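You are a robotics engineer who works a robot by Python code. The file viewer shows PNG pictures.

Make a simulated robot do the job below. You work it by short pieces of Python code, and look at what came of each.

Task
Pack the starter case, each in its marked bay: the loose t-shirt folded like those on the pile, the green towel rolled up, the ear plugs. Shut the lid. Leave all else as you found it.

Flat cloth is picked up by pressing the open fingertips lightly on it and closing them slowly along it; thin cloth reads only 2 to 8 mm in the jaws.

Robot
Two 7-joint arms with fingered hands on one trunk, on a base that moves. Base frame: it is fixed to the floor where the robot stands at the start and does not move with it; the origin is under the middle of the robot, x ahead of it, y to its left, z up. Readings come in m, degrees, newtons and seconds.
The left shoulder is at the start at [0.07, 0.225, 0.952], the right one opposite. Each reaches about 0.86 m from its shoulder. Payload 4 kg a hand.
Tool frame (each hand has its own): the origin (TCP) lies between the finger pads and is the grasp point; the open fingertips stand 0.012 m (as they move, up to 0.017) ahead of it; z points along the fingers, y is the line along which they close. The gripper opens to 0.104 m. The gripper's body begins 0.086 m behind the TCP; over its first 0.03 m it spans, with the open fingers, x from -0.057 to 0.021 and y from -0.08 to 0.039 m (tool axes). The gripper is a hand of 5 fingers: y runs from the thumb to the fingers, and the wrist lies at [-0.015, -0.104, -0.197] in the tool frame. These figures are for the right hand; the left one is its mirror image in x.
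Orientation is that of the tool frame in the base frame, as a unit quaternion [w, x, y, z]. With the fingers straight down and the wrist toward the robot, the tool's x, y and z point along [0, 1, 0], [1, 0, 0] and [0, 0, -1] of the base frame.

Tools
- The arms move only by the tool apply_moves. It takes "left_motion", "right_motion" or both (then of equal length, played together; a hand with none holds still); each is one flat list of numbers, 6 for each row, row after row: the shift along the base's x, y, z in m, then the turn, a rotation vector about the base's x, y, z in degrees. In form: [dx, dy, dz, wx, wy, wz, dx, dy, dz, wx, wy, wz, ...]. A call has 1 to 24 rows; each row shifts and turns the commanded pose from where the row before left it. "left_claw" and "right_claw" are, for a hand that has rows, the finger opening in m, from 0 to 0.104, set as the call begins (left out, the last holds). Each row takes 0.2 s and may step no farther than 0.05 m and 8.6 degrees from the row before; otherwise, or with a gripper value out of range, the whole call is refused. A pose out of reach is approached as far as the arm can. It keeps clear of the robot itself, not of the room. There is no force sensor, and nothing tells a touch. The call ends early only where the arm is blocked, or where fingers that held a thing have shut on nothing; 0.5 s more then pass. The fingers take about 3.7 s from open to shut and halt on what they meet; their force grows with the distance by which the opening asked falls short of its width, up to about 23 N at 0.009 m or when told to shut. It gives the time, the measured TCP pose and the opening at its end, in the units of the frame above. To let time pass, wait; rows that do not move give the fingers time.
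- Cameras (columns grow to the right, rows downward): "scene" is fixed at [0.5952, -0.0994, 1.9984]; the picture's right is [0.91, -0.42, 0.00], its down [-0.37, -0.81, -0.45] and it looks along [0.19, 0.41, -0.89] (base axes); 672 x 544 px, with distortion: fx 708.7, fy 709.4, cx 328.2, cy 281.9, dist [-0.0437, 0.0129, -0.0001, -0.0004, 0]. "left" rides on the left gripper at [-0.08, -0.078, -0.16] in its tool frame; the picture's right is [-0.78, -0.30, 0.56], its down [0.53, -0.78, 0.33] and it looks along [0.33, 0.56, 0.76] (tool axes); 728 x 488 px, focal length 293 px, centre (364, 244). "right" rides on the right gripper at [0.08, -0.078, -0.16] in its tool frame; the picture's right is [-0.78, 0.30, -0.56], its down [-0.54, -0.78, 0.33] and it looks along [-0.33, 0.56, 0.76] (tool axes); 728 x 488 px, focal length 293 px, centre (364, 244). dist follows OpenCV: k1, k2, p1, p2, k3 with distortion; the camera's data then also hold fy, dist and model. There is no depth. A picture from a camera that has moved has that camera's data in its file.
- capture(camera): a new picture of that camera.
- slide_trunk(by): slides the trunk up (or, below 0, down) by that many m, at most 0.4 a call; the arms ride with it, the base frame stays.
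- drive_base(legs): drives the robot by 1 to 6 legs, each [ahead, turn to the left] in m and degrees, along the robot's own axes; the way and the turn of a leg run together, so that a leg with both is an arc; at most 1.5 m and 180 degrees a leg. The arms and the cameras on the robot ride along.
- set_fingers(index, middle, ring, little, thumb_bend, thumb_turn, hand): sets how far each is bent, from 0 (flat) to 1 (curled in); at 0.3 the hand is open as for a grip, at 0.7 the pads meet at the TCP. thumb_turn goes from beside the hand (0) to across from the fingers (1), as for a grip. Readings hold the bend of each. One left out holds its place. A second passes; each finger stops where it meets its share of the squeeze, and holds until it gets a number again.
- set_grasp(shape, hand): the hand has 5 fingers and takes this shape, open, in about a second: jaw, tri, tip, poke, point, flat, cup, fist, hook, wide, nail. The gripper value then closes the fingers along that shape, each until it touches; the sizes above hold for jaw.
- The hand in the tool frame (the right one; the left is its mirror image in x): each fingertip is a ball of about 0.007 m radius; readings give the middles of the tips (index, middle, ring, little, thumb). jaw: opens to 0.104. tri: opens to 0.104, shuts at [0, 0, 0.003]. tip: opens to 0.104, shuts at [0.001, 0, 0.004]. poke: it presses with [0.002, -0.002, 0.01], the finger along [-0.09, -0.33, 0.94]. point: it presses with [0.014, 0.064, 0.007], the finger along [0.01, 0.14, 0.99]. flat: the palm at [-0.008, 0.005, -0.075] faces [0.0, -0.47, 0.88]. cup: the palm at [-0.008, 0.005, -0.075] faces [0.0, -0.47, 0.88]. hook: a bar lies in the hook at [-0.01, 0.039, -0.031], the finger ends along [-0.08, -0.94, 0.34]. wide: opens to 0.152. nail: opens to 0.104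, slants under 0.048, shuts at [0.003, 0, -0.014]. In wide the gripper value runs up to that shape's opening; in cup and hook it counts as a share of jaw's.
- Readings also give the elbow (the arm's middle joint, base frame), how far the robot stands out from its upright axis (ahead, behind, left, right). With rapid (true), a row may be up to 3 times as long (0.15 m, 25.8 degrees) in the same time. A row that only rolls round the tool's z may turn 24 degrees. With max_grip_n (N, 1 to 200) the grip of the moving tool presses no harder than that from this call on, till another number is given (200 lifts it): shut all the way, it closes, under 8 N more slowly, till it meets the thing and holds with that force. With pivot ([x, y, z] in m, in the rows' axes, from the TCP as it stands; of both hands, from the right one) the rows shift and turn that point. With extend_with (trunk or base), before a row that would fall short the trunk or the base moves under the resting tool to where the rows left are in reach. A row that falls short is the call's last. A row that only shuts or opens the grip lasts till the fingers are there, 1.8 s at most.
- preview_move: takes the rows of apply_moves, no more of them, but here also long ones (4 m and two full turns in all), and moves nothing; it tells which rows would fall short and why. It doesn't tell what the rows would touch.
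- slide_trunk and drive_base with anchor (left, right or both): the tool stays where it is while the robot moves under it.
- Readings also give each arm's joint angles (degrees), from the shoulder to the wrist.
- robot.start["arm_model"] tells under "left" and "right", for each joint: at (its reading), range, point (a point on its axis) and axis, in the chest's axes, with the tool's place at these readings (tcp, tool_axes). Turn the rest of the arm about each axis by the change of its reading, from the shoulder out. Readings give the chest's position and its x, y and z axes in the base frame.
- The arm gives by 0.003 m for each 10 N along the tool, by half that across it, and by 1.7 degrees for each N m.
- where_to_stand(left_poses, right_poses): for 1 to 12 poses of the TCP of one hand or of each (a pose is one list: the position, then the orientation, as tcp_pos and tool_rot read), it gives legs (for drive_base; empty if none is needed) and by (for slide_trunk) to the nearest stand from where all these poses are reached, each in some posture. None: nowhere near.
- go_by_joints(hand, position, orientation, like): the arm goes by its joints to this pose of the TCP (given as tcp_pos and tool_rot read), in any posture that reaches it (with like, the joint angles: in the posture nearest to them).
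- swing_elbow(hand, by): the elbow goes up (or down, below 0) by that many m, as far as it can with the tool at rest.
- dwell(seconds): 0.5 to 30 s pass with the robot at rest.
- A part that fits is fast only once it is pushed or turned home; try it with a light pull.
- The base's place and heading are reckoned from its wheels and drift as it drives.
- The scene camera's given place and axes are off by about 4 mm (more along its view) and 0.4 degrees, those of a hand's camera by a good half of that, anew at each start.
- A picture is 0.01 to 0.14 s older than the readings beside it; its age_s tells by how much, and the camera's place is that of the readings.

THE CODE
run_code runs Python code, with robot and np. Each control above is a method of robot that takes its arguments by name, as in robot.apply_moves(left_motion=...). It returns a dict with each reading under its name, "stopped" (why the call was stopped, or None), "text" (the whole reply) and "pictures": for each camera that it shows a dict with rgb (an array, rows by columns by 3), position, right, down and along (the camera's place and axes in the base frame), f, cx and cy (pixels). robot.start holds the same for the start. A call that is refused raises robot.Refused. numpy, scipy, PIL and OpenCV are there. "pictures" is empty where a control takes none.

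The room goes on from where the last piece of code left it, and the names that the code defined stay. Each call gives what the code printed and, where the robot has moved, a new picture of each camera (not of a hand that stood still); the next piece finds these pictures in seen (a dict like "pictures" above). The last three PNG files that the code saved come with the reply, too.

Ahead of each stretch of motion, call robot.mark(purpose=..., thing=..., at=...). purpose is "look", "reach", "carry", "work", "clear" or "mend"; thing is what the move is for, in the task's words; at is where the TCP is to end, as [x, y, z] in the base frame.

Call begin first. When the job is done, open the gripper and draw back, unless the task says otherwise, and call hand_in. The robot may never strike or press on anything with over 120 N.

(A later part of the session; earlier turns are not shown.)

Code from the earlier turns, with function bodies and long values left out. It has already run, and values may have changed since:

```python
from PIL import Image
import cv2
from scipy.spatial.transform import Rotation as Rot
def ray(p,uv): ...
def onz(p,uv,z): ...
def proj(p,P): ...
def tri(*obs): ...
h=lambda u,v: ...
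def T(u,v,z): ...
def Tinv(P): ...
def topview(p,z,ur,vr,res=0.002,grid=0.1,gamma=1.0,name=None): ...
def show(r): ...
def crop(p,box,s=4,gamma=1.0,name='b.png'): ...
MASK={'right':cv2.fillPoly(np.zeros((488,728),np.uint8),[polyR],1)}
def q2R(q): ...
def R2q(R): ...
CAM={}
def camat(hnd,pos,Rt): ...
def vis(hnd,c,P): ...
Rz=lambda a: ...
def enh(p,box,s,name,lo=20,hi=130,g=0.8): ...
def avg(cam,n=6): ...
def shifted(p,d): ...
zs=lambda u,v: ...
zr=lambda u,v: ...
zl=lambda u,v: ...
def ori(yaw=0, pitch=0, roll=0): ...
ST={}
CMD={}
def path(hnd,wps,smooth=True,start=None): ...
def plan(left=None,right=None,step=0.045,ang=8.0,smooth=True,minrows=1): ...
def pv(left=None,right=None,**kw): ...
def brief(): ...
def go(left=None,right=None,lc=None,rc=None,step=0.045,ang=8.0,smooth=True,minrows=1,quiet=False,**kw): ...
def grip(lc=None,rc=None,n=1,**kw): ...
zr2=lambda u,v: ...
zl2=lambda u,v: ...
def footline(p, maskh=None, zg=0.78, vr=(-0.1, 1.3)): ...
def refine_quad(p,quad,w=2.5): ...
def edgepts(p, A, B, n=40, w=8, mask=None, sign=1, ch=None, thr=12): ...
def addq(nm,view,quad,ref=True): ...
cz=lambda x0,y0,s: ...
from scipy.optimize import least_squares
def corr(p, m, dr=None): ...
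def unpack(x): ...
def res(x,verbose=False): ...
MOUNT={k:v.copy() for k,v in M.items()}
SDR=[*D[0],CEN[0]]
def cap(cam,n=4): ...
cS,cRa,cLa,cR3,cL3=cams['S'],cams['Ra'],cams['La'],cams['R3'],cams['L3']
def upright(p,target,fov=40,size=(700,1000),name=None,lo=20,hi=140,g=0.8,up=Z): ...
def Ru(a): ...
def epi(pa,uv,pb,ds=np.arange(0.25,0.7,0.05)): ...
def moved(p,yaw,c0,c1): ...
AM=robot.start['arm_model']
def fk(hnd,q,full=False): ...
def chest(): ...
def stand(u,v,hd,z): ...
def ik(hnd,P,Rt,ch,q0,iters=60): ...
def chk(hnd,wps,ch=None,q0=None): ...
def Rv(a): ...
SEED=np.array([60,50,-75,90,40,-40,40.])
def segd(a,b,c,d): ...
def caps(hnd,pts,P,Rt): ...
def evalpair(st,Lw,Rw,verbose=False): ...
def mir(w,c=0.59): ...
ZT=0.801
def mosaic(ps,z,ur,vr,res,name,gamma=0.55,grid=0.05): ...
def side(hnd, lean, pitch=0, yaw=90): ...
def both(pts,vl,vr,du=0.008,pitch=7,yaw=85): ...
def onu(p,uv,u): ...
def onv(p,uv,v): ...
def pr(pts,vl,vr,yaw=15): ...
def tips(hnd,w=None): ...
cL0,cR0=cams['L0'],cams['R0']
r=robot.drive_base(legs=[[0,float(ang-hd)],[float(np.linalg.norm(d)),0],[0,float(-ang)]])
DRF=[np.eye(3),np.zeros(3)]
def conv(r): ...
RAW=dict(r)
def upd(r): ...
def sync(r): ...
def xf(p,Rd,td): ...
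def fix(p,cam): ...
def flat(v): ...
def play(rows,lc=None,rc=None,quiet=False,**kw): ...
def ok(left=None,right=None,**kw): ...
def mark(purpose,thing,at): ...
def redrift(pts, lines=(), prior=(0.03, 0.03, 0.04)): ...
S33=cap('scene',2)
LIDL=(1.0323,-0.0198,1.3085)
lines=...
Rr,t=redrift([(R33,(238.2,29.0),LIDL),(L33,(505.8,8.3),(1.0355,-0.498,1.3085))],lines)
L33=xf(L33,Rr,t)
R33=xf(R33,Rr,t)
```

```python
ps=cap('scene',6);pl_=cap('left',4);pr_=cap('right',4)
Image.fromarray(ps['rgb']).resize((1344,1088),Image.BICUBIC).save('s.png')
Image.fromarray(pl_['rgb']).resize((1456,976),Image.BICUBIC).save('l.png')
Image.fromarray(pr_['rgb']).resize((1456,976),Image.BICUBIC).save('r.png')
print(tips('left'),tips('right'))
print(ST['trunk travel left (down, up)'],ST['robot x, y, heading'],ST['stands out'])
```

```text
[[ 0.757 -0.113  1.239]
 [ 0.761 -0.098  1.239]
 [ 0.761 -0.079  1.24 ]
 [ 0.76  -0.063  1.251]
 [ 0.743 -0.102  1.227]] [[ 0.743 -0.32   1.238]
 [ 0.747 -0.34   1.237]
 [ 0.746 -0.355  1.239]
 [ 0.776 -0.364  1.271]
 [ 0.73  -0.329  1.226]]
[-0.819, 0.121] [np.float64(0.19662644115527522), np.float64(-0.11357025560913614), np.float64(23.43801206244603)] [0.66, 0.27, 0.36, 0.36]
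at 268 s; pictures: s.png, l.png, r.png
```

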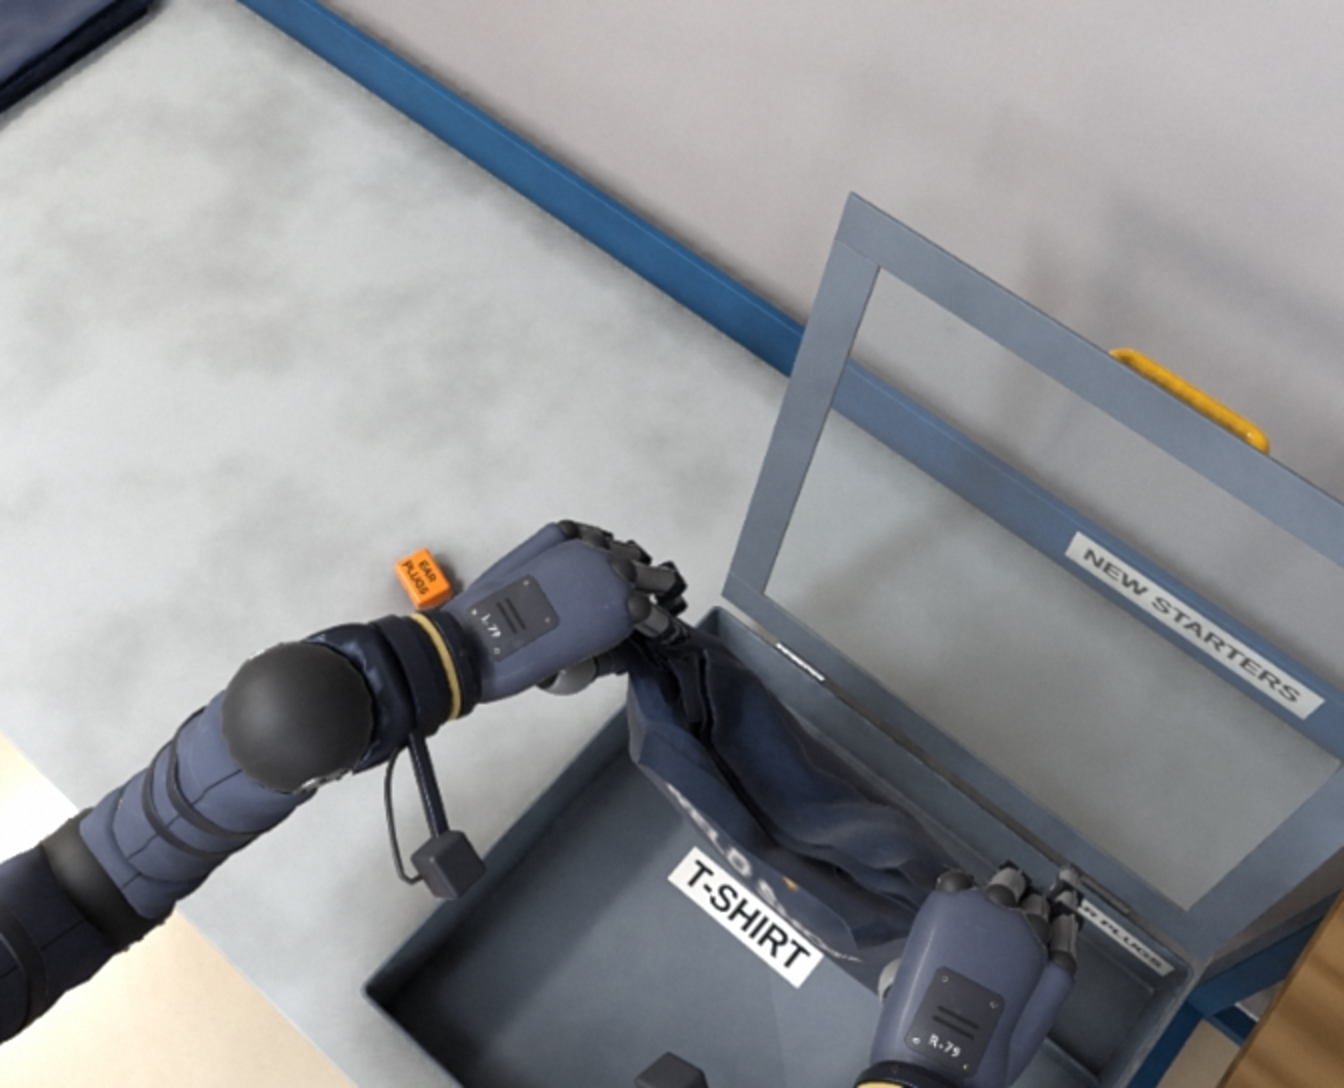

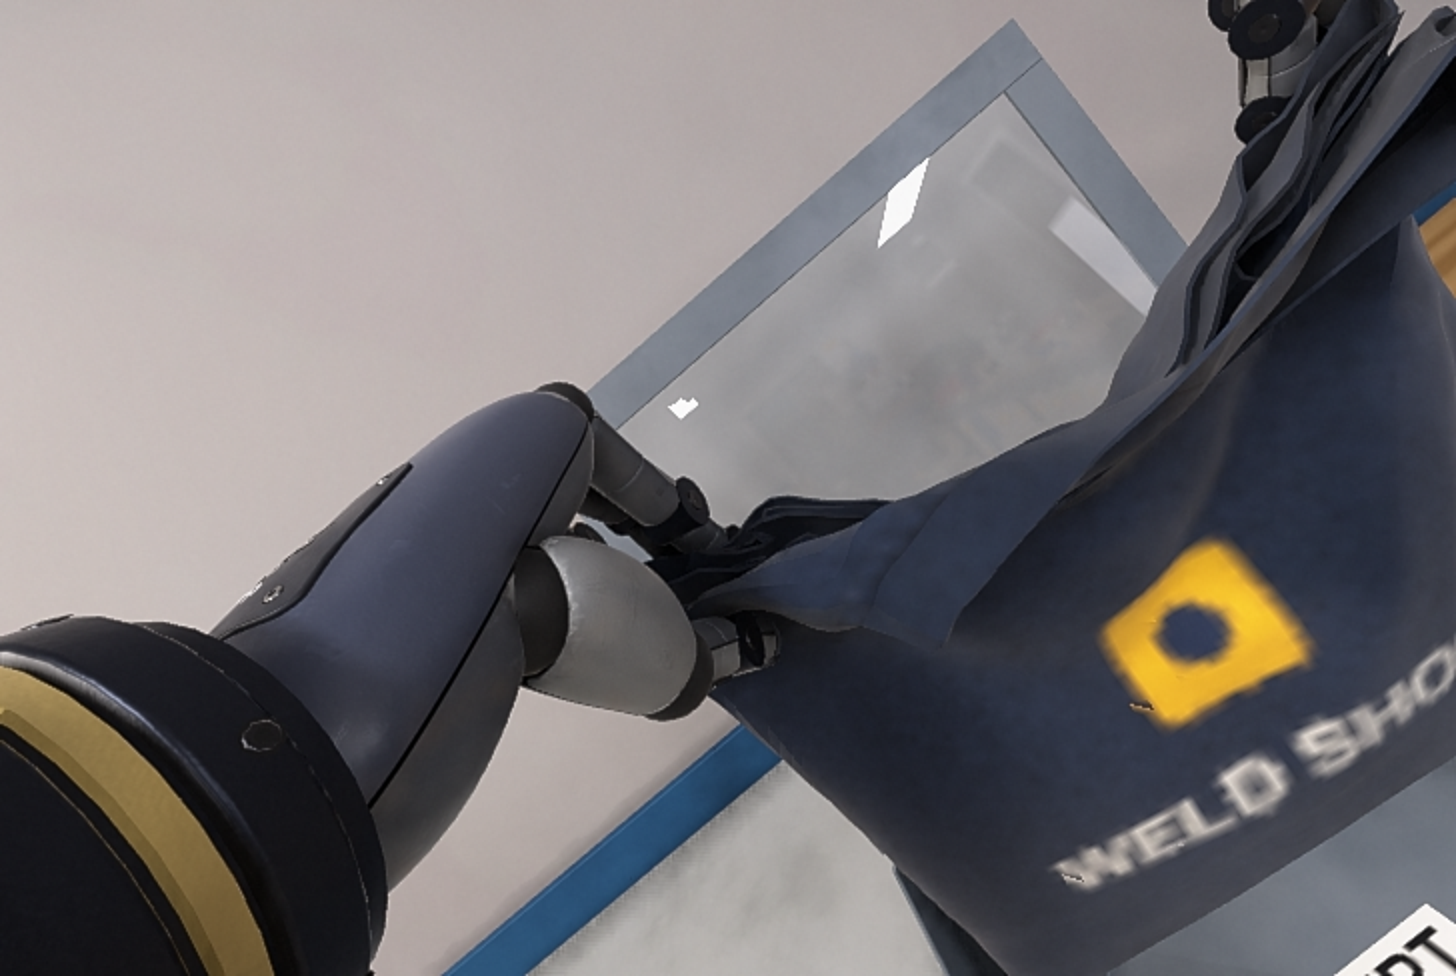

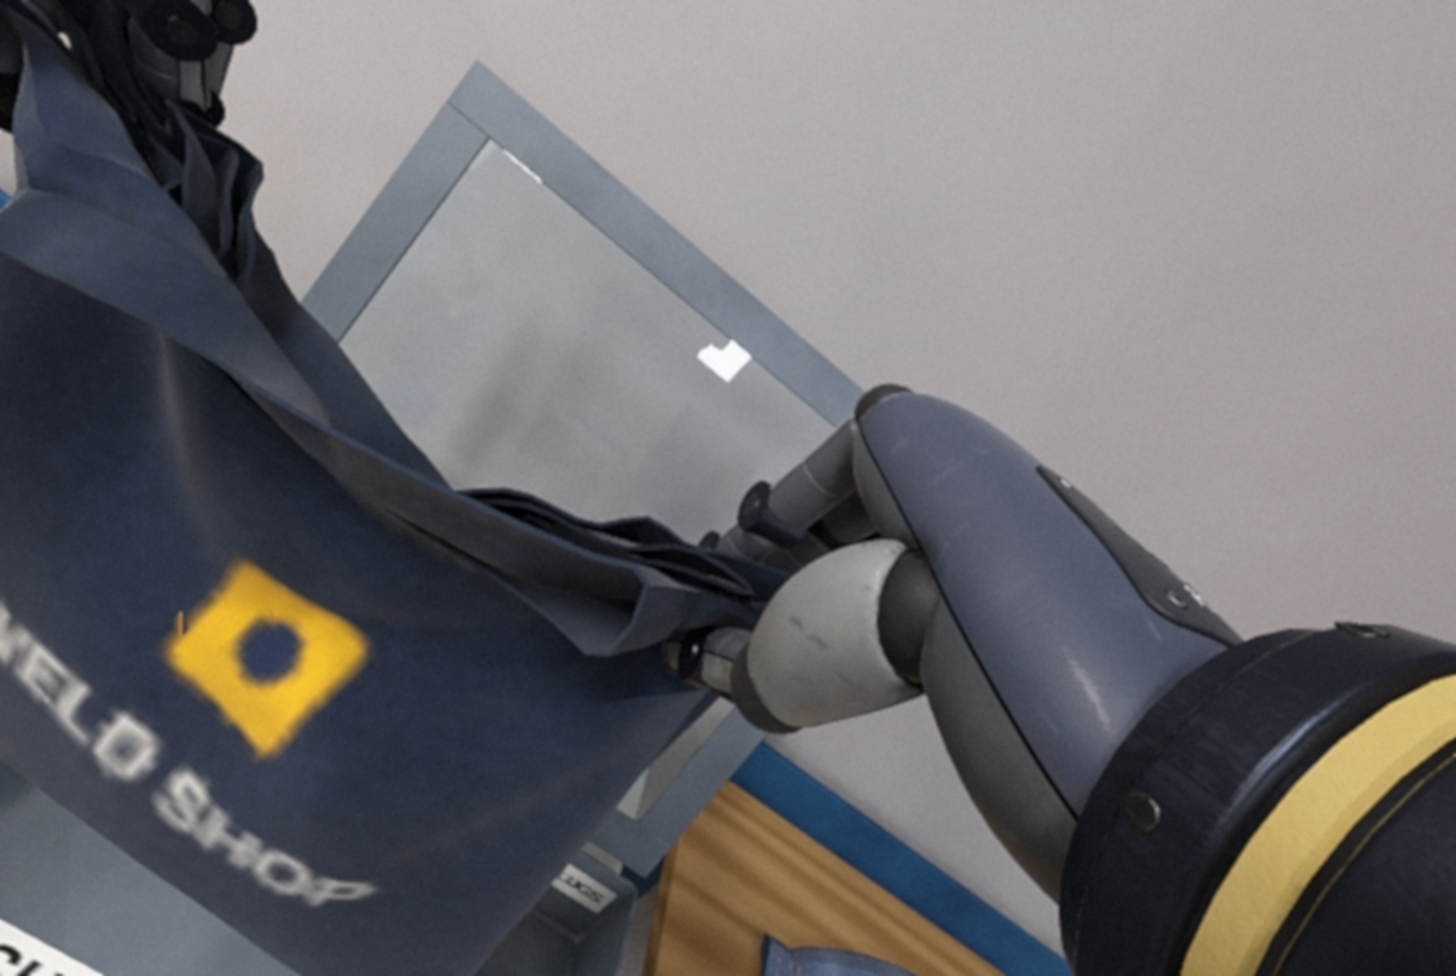

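```python
pts=[(0.545,1.12,20),(0.54,1.10,15),(0.62,1.04,3),(0.72,0.95,-10),(0.80,0.875,-20),(0.835,0.845,-25)]
for yaw in (15,10):
  Lw,Rw=pr(pts,-0.088,-0.312,yaw)
  for st in [(0.131,-0.188,-1.4,1.324),(0.131,-0.188,-1.4,1.2),(0.131,-0.188,-1.4,1.1),(0.18,-0.19,-1.4,1.2),(0.2,-0.19,-1.4,1.3),(0.23,-0.19,-1.4,1.35),(0.23,-0.19,-1.4,1.25)]:
    print(yaw,st,evalpair(st,Lw,Rw))
Lw,Rw=pr(pts,-0.088,-0.312,15)
evalpair((0.131,-0.188,-1.4,1.2),Lw,Rw,True)
evalpair((0.2,-0.188,-1.4,1.3),Lw,Rw,True)
```

```text
15 (0.131, -0.188, -1.4, 1.324) (np.float64(0.072), np.float64(0.003), np.float64(0.641))
15 (0.131, -0.188, -1.4, 1.2) (np.float64(0.059), np.float64(0.003), np.float64(0.64))
15 (0.131, -0.188, -1.4, 1.1) (np.float64(0.001), np.float64(0.003), np.float64(0.637))
15 (0.18, -0.19, -1.4, 1.2) (np.float64(0.114), np.float64(0.003), np.float64(0.605))
15 (0.2, -0.19, -1.4, 1.3) (np.float64(0.189), np.float64(0.003), np.float64(0.616))
15 (0.23, -0.19, -1.4, 1.35) (np.float64(0.223), np.float64(0.003), np.float64(0.61))
15 (0.23, -0.19, -1.4, 1.25) (np.float64(0.25), np.float64(0.003), np.float64(0.57))
10 (0.131, -0.188, -1.4, 1.324) (np.float64(0.067), np.float64(0.001), np.float64(0.641))
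10 (0.131, -0.188, -1.4, 1.2) (np.float64(0.056), np.float64(0.001), np.float64(0.64))
10 (0.131, -0.188, -1.4, 1.1) (np.float64(0.001), np.float64(0.001), np.float64(0.636))
10 (0.18, -0.19, -1.4, 1.2) (np.float64(0.108), np.float64(0.001), np.float64(0.603))
10 (0.2, -0.19, -1.4, 1.3) (np.float64(0.166), np.float64(0.001), np.float64(0.614))
10 (0.23, -0.19, -1.4, 1.35) (np.float64(0.186), np.float64(0.001), np.float64(0.609))
10 (0.23, -0.19, -1.4, 1.25) (np.float64(0.2), np.float64(0.001), np.float64(0.569))
[106.  53. -85. 141.  53. -85.  86.] [101.  56. -81. 141.  53. -82.  80.] 0.059 0.054 0.073 [0.42 0.28 1.26] [ 0.38 -0.68  1.24]
[106.  52. -88. 141.  56. -84.  86.] [102.  55. -84. 141.  56. -81.  80.] 0.05 0.045 0.068 [0.42 0.28 1.26] [ 0.39 -0.68  1.25]
[ 98.  48. -92. 128.  59. -75.  72.] [ 95.  48. -89. 126.  59. -74.  67.] 0.0 0.0 0.052 [0.45 0.26 1.23] [ 0.42 -0.65  1.22]
[ 89.  36. -95.  95.  68. -67.  51.] [ 87.  35. -92.  93.  68. -67.  47.] 0.0 0.0 0.03 [0.49 0.2  1.19] [ 0.47 -0.59  1.18]
[ 81.  18. -92.  55.  78. -65.  26.] [ 80.  16. -90.  52.  78. -66.  22.] 0.0 0.0 0.012 [0.52 0.11 1.15] [ 0.51 -0.49  1.14]
[ 76.  -2. -69.  14.  65. -69.   1.] [ 75.  -1. -69.  18.  65. -69.   1.] 0.002 0.009 0.003 [ 0.53 -0.    1.12] [ 0.52 -0.4   1.12]
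[  62.   56.  -78.  141.   17. -102.   83.] [ 56.  65. -71. 141.  19. -92.  78.] 0.176 0.193 0.073 [0.46 0.3  1.21] [ 0.39 -0.71  1.22]
[  70.   55.  -86.  141.   22. -100.   87.] [ 61.  61. -77. 141.  22. -93.  79.] 0.157 0.165 0.068 [0.48 0.29 1.23] [ 0.41 -0.7   1.22]
[ 69.  49. -85. 139.  34. -83.  77.] [ 63.  50. -78. 138.  35. -82.  69.] 0.0 0.0 0.052 [0.5  0.27 1.22] [ 0.46 -0.66  1.2 ]
[ 68.  40. -87. 106.  47. -69.  59.] [ 64.  39. -81. 105.  47. -70.  53.] 0.0 0.0 0.03 [0.53 0.22 1.2 ] [ 0.5  -0.61  1.18]
[ 66.  24. -87.  70.  61. -62.  37.] [ 64.  23. -82.  67.  59. -64.  32.] 0.0 0.0 0.012 [0.56 0.15 1.18] [ 0.54 -0.53  1.16]
[ 65.  12. -84.  44.  68. -62.  21.] [ 64.  10. -80.  40.  66. -63.  16.] 0.0 0.0 0.003 [0.57 0.08 1.16] [ 0.56 -0.46  1.16]
at 268 s; pictures: none, as the robot has not moved
```

```python
pts=[(0.745,1.24,35),(0.64,1.19,28),(0.555,1.135,20),(0.545,1.10,15),(0.62,1.04,3),(0.72,0.95,-10),(0.80,0.875,-18),(0.835,0.845,-22)]
Lw,Rw=pr(pts,-0.088,-0.312,15)
for zc in (1.14,1.12,1.1,1.07,1.04):
    print(zc,evalpair((0.131,-0.188,-1.4,zc),Lw,Rw))
evalpair((0.131,-0.188,-1.4,1.1),Lw,Rw,True)
q,e,a,pp=ik('left',T(*Lw[3][0]),Lw[3][1],stand(0.131,-0.188,-1.4,1.1),SEED);print(pp.round(3))
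print(AM['left']['range'])
for h in ('left','right'):
    P,Rt=T(*(Lw if h=='left' else Rw)[-1][0]),(Lw if h=='left' else Rw)[-1][1]
    print(h,Tinv(P+Rt@CAM[h]['position']).round(3))
```

```text
1.14 (np.float64(0.012), np.float64(0.008), np.float64(0.63))
1.12 (np.float64(0.0), np.float64(0.008), np.float64(0.629))
1.1 (np.float64(0.0), np.float64(0.008), np.float64(0.627))
1.07 (np.float64(0.0), np.float64(0.008), np.float64(0.626))
1.04 (np.float64(0.0), np.float64(0.008), np.float64(0.627))
[101.  38. -58. 103.  52. -78.  47.] [100.  37. -58. 101.  54. -75.  45.] 0.0 0.0 0.088 [0.48 0.22 1.16] [ 0.46 -0.61  1.16]
[103.  44. -59. 123.  61. -89.  60.] [102.  45. -59. 122.  62. -86.  57.] 0.0 0.0 0.082 [0.45 0.25 1.17] [ 0.43 -0.64  1.16]
[112.  49. -66. 136.  74. -92.  74.] [107.  50. -62. 136.  73. -91.  69.] 0.0 0.0 0.073 [0.42 0.27 1.19] [ 0.4  -0.66  1.17]
[116.  50. -75. 139.  76. -88.  77.] [108.  51. -68. 138.  75. -89.  71.] 0.0 0.0 0.068 [0.41 0.27 1.2 ] [ 0.4  -0.66  1.18]
[108.  46. -84. 123.  75. -82.  65.] [102.  46. -78. 121.  74. -83.  60.] 0.0 0.0 0.052 [0.44 0.25 1.18] [ 0.43 -0.64  1.16]
[ 98.  35. -90.  94.  77. -75.  47.] [ 94.  34. -85.  93.  76. -77.  43.] 0.0 0.0 0.03 [0.49 0.2  1.14] [ 0.47 -0.59  1.12]
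[ 90.  21. -90.  62.  81. -73.  28.] [ 88.  19. -87.  59.  79. -74.  24.] 0.0 0.0 0.015 [0.52 0.13 1.1 ] [ 0.51 -0.51  1.09]
[ 86.  10. -87.  37.  82. -74.  14.] [ 85.   6. -84.  31.  81. -74.   9.] 0.0 0.0 0.008 [0.54 0.06 1.08] [ 0.52 -0.44  1.08]
[[ 0.205 -0.035  1.1  ]
 [ 0.206  0.035  1.1  ]
 [ 0.265  0.109  1.128]
 [ 0.414  0.271  1.204]
 [ 0.421  0.173  1.232]
 [ 0.402 -0.034  1.264]
 [ 0.444 -0.045  1.23 ]]
[[-66.0, 170.0], [-23.0, 147.0], [-147.0, 147.0], [2.0, 144.0], [-164.0, 164.0], [-115.0, 115.0], [-172.0, 172.0]]
left [ 0.801 -0.163  1.022]
right [ 0.802 -0.237  1.022]
at 268 s; pictures: none, as the robot has not moved
```

```python
mark('carry','t-shirt',(0.83,-0.2,0.845))
r=robot.slide_trunk(by=-0.21,anchor='both');sync(r);brief()
def pr2(pts,vl,vr,yaw=15):
    return [((u,vl,z),ori(-yaw,p,ro)) for u,z,p,ro in pts],[((u,vr,z),ori(yaw,p,-ro)) for u,z,p,ro in pts]
for ro in (6,-6):
    L,R_=pr2([(0.835,0.845,-22,ro)],-0.088,-0.312)
    print(ro,[Tinv(T(*w[0][0])+w[0][1]@CAM[h]['position']).round(3) for h,w in(('left',L),('right',R_))])
Lw,Rw=pr(pts[1:],-0.088,-0.312,15)
print(ok(Lw[:3],Rw[:3]));print(ok(Lw,Rw))
```

```text
left [ 0.7516 -0.1053  1.2406] err [0. 0. 0.] 0.0 open 0.0 q [75.0, 7.6, -16.3, 102.7, 23.6, -98.9, 15.5] elbow [0.53 0.06 1.05]
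right [ 0.7405 -0.3277  1.2397] err [0. 0. 0.] 0.0 open 0.0 q [74.2, 8.8, -14.6, 104.8, 22.6, -100.8, 15.7] elbow [ 0.51 -0.47  1.04]
t 271.9 chest [ 0.1305 -0.1885  1.1152] stopped None
6 [array([ 0.794, -0.178,  1.013]), array([ 0.795, -0.222,  1.013])]
-6 [array([ 0.808, -0.148,  1.029]), array([ 0.809, -0.253,  1.029])]
(True, 'ok 6')
(True, 'ok 15')
at 272 s; pictures: scene
```

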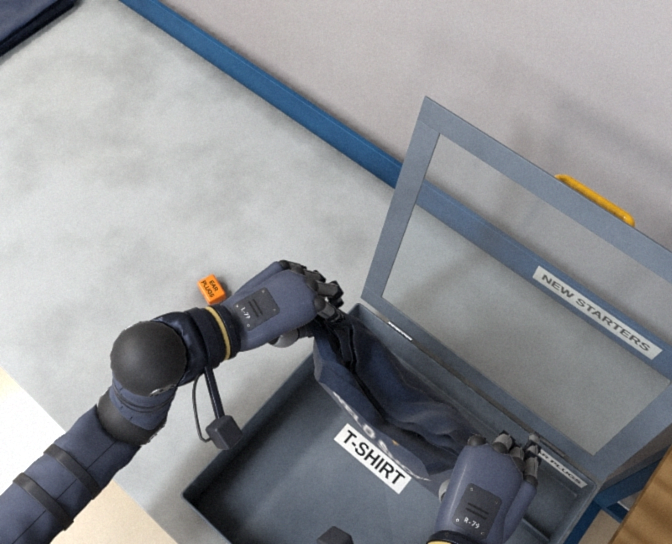

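```python
Lw,Rw=pr([(0.63,1.20,28),(0.555,1.15,22),(0.543,1.115,18)],-0.089,-0.313,15)
print(ok(Lw,Rw,step=0.035))
go(Lw,Rw,step=0.035)
ps=cap('scene',6);pl_=cap('left',4);pr_=cap('right',4)
enh(ps,(100,300,560,544),3,'s.png',15,170)
Image.fromarray(pl_['rgb']).resize((1456,976),Image.BICUBIC).save('l.png')
Image.fromarray(pr_['rgb']).resize((1456,976),Image.BICUBIC).save('r.png')
```

```text
(True, 'ok 8')
left [ 0.5428 -0.0886  1.1144] err [-0.0002  0.0004 -0.0006] 0.2 open 0.0 q [88.2, 39.4, -45.3, 141.2, 65.8, -110.1, 70.7] elbow [0.48 0.23 1.12]
right [ 0.542  -0.3135  1.1143] err [-0.001  -0.0005 -0.0007] 0.4 open 0.0 q [84.3, 40.0, -41.7, 140.6, 65.0, -108.1, 65.1] elbow [ 0.45 -0.63  1.1 ]
t 275.1 chest [ 0.1305 -0.1885  1.1142] stopped None
at 276 s; pictures: scene, right, left, s.png, l.png, r.png
```

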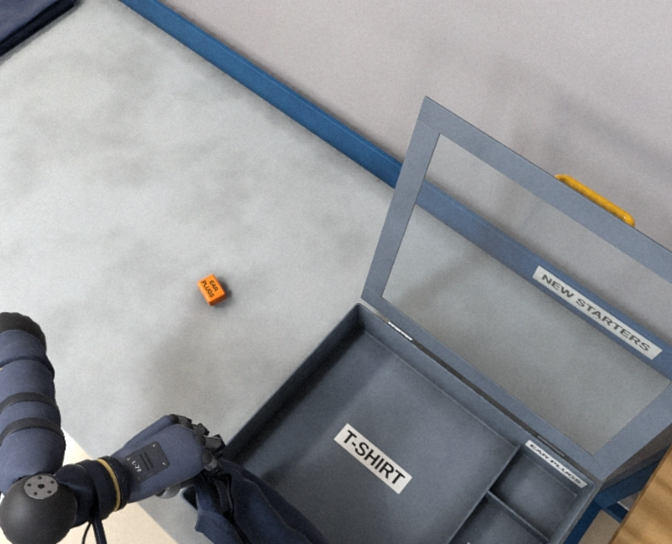

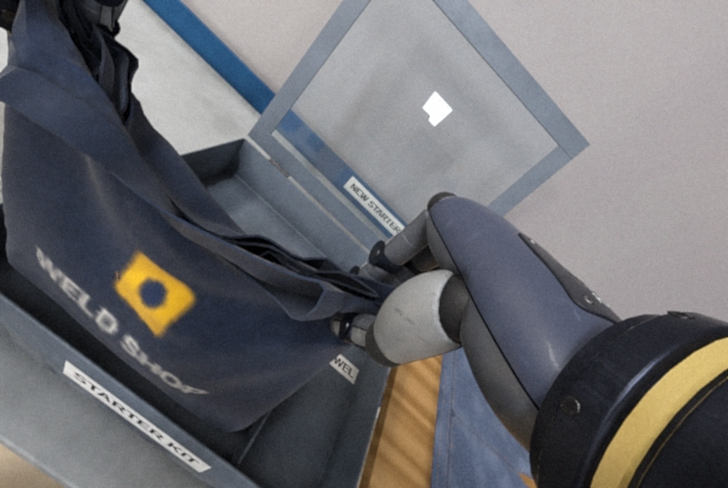

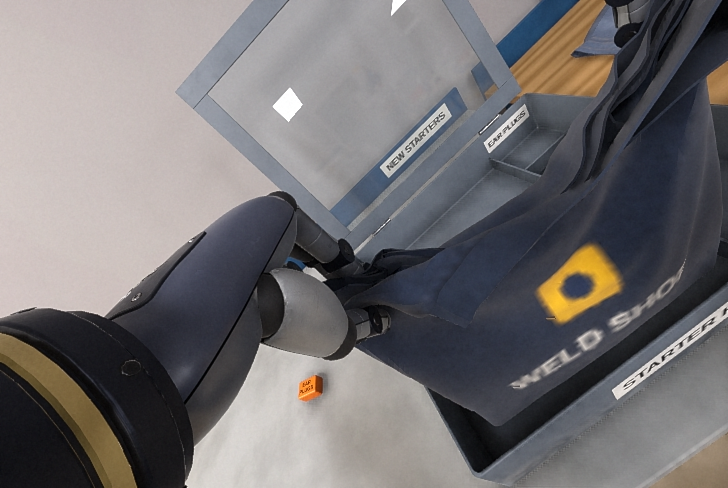

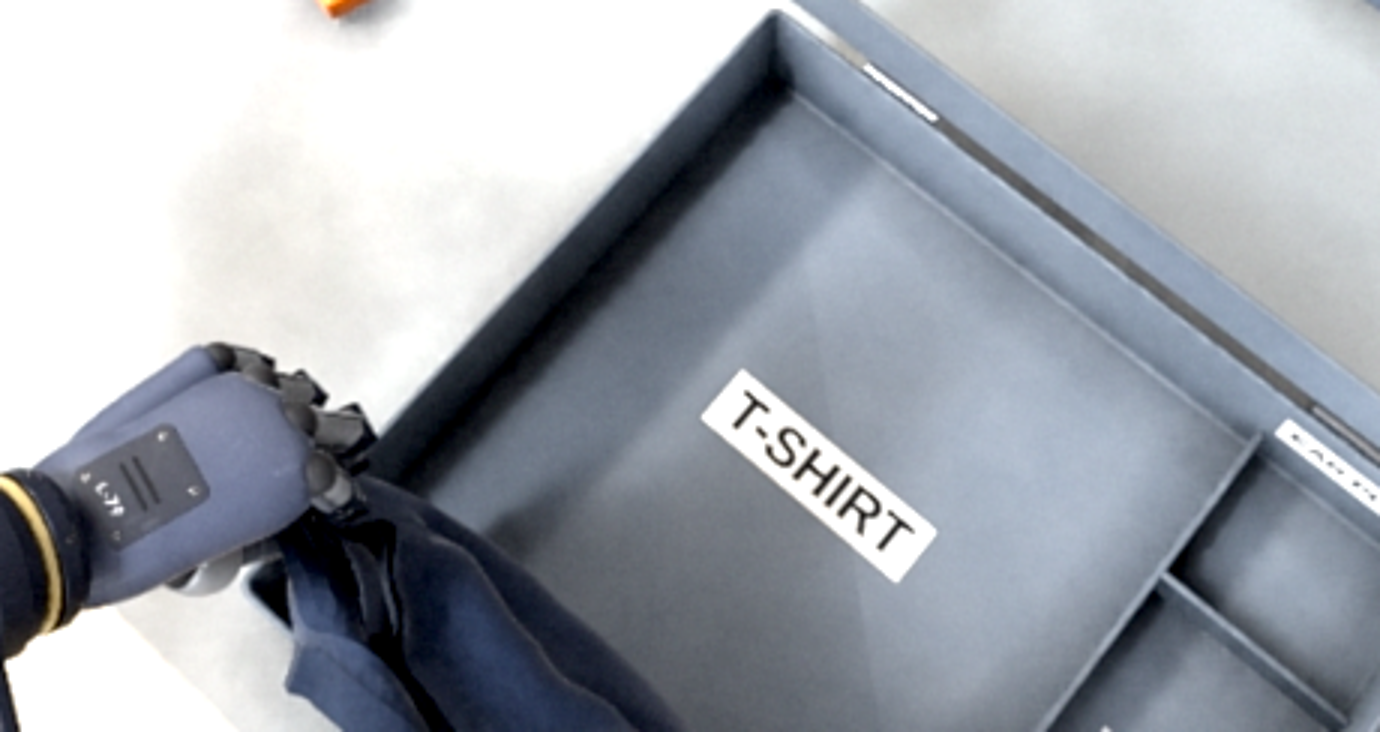

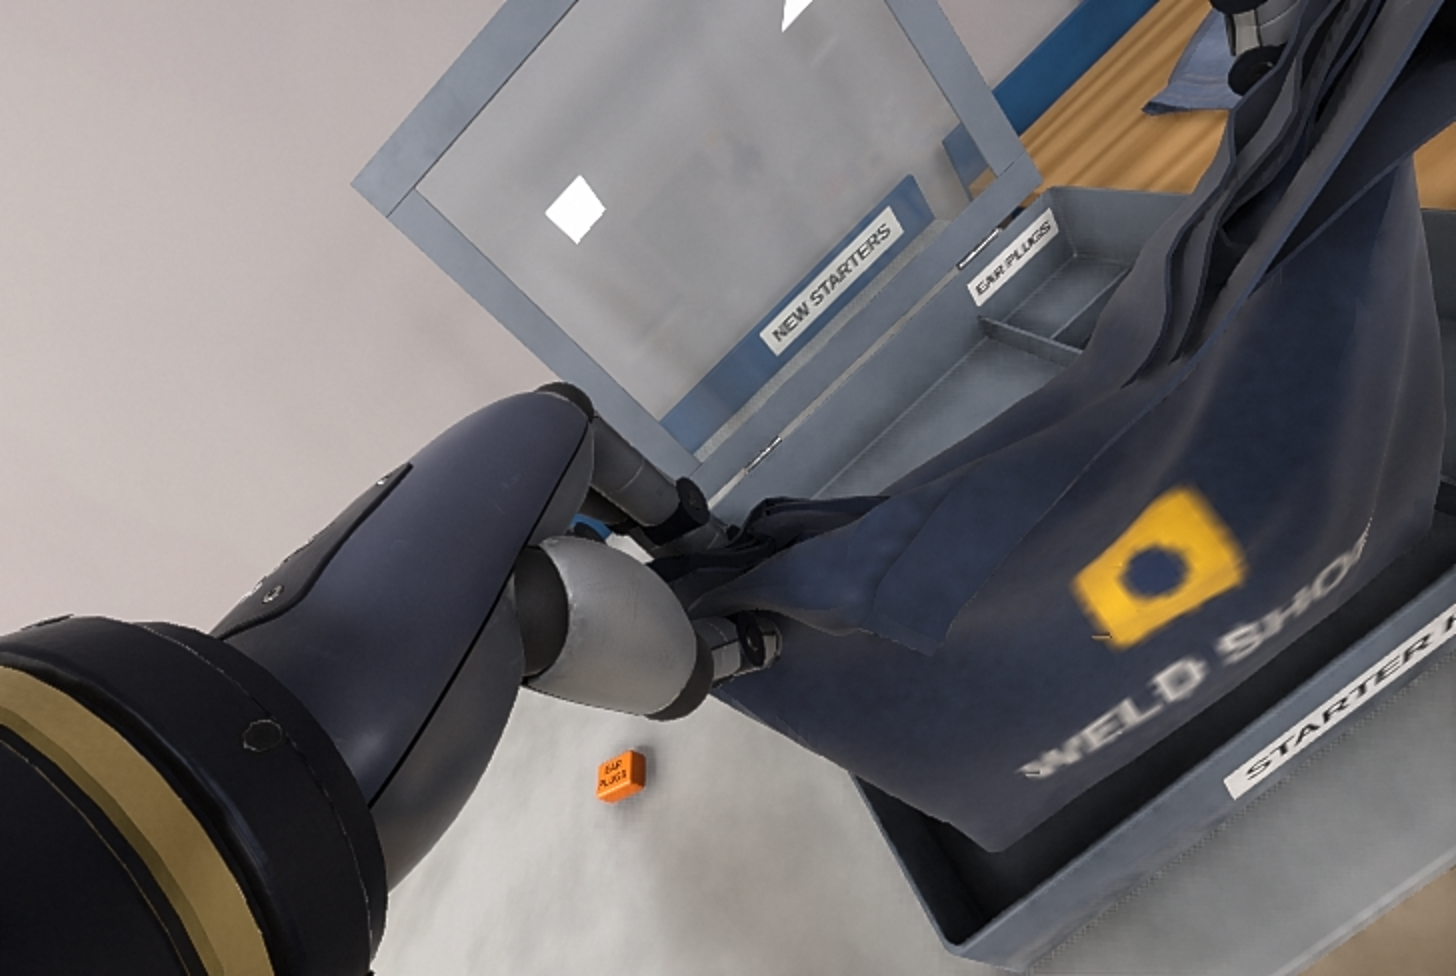

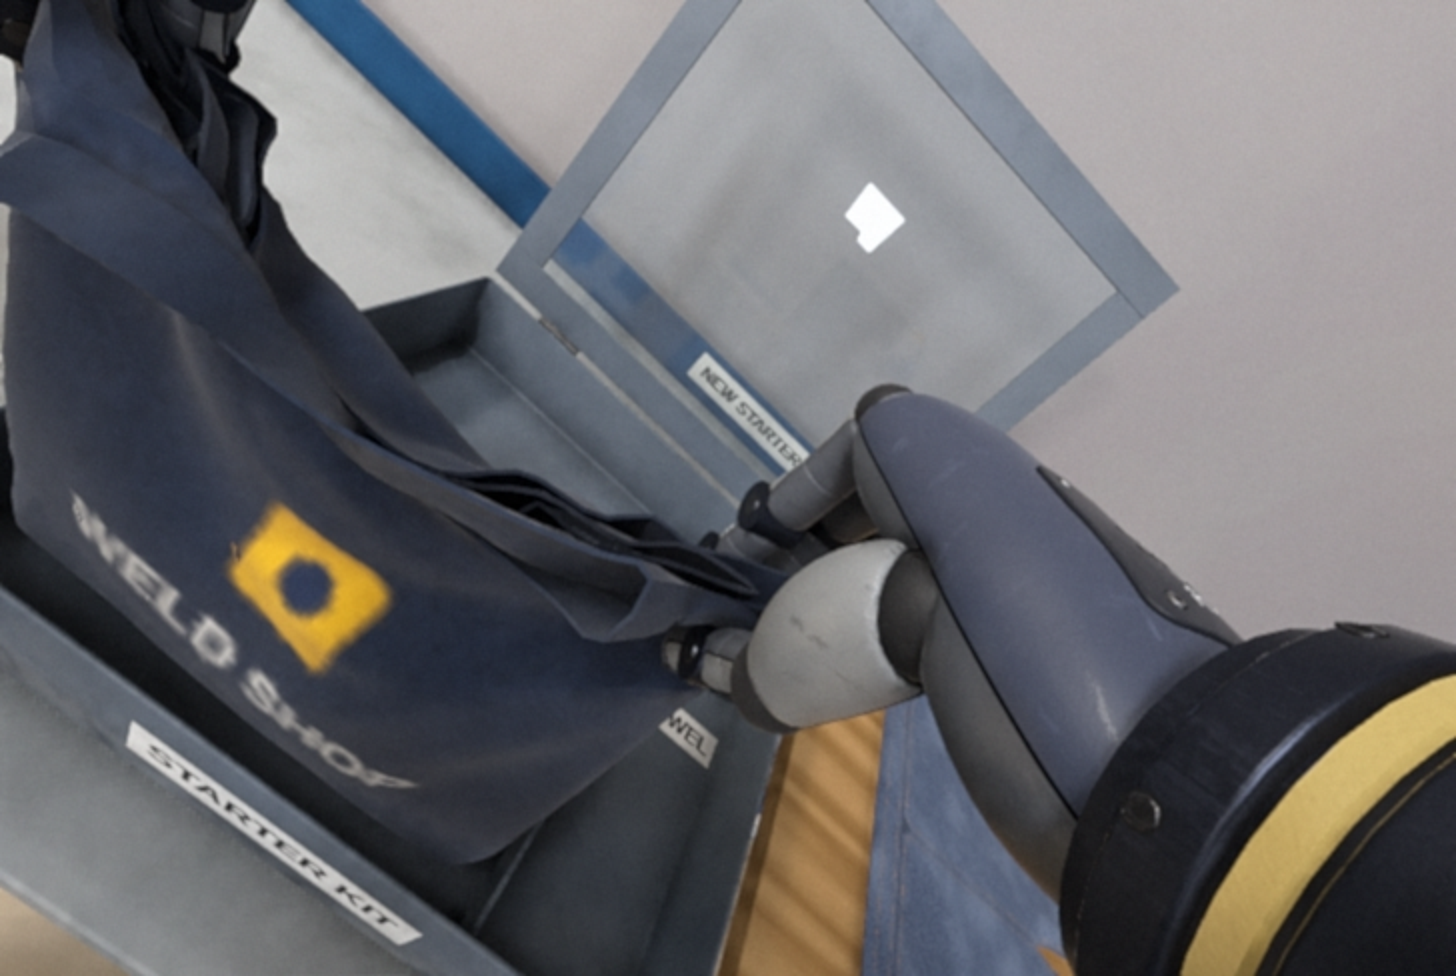

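```python
print(tri((pl_,(997/2,850/2)),(pr_,(17/2,523/2))))
print(tri((pl_,(1432/2,520/2)),(pr_,(462/2,864/2))))
for z in (0.803,0.815,0.83):
    print(z,onz(pl_,(997/2,850/2),z),onz(pr_,(462/2,864/2),z))
# neck points
print(tri((pl_,(945/2,650/2)),(pr_,(0,175/2))))
```

```text
(array([0.5046, 0.1624, 0.8574]), [0.0007, 0.0007])
(array([ 0.6276, -0.0926,  0.8412]), [0.0027, 0.0027])
0.803 [0.5158 0.1786 0.803 ] [ 0.6448 -0.0934  0.803 ]
0.815 [0.5132 0.1749 0.815 ] [ 0.6402 -0.0929  0.815 ]
0.83 [0.5099 0.1704 0.83  ] [ 0.6345 -0.0921  0.83  ]
(array([0.4932, 0.0856, 1.1157]), [0.0047, 0.0047])
at 276 s; pictures: none, as the robot has not moved
```

```python
def t3(*a):
    p,e=tri(*a);return Tinv(p).round(4),e
print(t3((pl_,(997/2,850/2)),(pr_,(17/2,523/2))))
print(t3((pl_,(1432/2,520/2)),(pr_,(462/2,864/2))))
for z in (0.803,0.815,0.83):
    print(z,Tinv(onz(pl_,(997/2,850/2),z)).round(3),Tinv(onz(pr_,(462/2,864/2),z)).round(3))
print(t3((pl_,(945/2,650/2)),(pr_,(0,175/2))))
```

```text
(array([ 0.5262, -0.0643,  0.8574]), [0.0007, 0.0007])
(array([ 0.5309, -0.3473,  0.8412]), [0.0027, 0.0027])
0.803 [ 0.543 -0.054  0.803] [ 0.546 -0.355  0.803]
0.815 [ 0.539 -0.056  0.815] [ 0.542 -0.353  0.815]
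0.83 [ 0.534 -0.059  0.83 ] [ 0.537 -0.35   0.83 ]
(array([ 0.4836, -0.1292,  1.1157]), [0.0047, 0.0047])
at 276 s; pictures: none, as the robot has not moved
```

```python
Lw,Rw=pr2([(0.548,1.078,15,0),(0.60,1.04,8,0),(0.68,0.982,-3,-1),(0.752,0.915,-13,-2),(0.80,0.866,-21,-3),(0.82,0.843,-25,-4)],-0.087,-0.312,15)
print(ok(Lw,Rw,step=0.03))
g,_=ok(Lw,Rw,step=0.03)
if g:
    go(Lw,Rw,step=0.03)
    ps=cap('scene',6);pl_=cap('left',4);pr_=cap('right',4)
    enh(ps,(140,260,600,544),3,'s.png',15,170)
    Image.fromarray(pl_['rgb']).resize((1456,976),Image.BICUBIC).save('l.png')
    Image.fromarray(pr_['rgb']).resize((1456,976),Image.BICUBIC).save('r.png')
```

```text
(True, 'ok 14')
left [ 0.8198 -0.0876  0.8418] err [-0.0002 -0.0006 -0.0012] 0.1 open 0.0 q [78.8, 10.3, -69.2, 38.0, 69.2, -80.2, 13.8] elbow [0.53 0.07 1.06]
right [ 0.8189 -0.3117  0.8433] err [-0.0011  0.0003  0.0003] 0.3 open 0.0 q [79.6, 5.3, -66.7, 30.5, 67.7, -79.9, 7.8] elbow [ 0.52 -0.44  1.06]
t 279.7 chest [ 0.1305 -0.1885  1.1144] stopped None
at 281 s; pictures: scene, right, left, s.png, l.png, r.png
```

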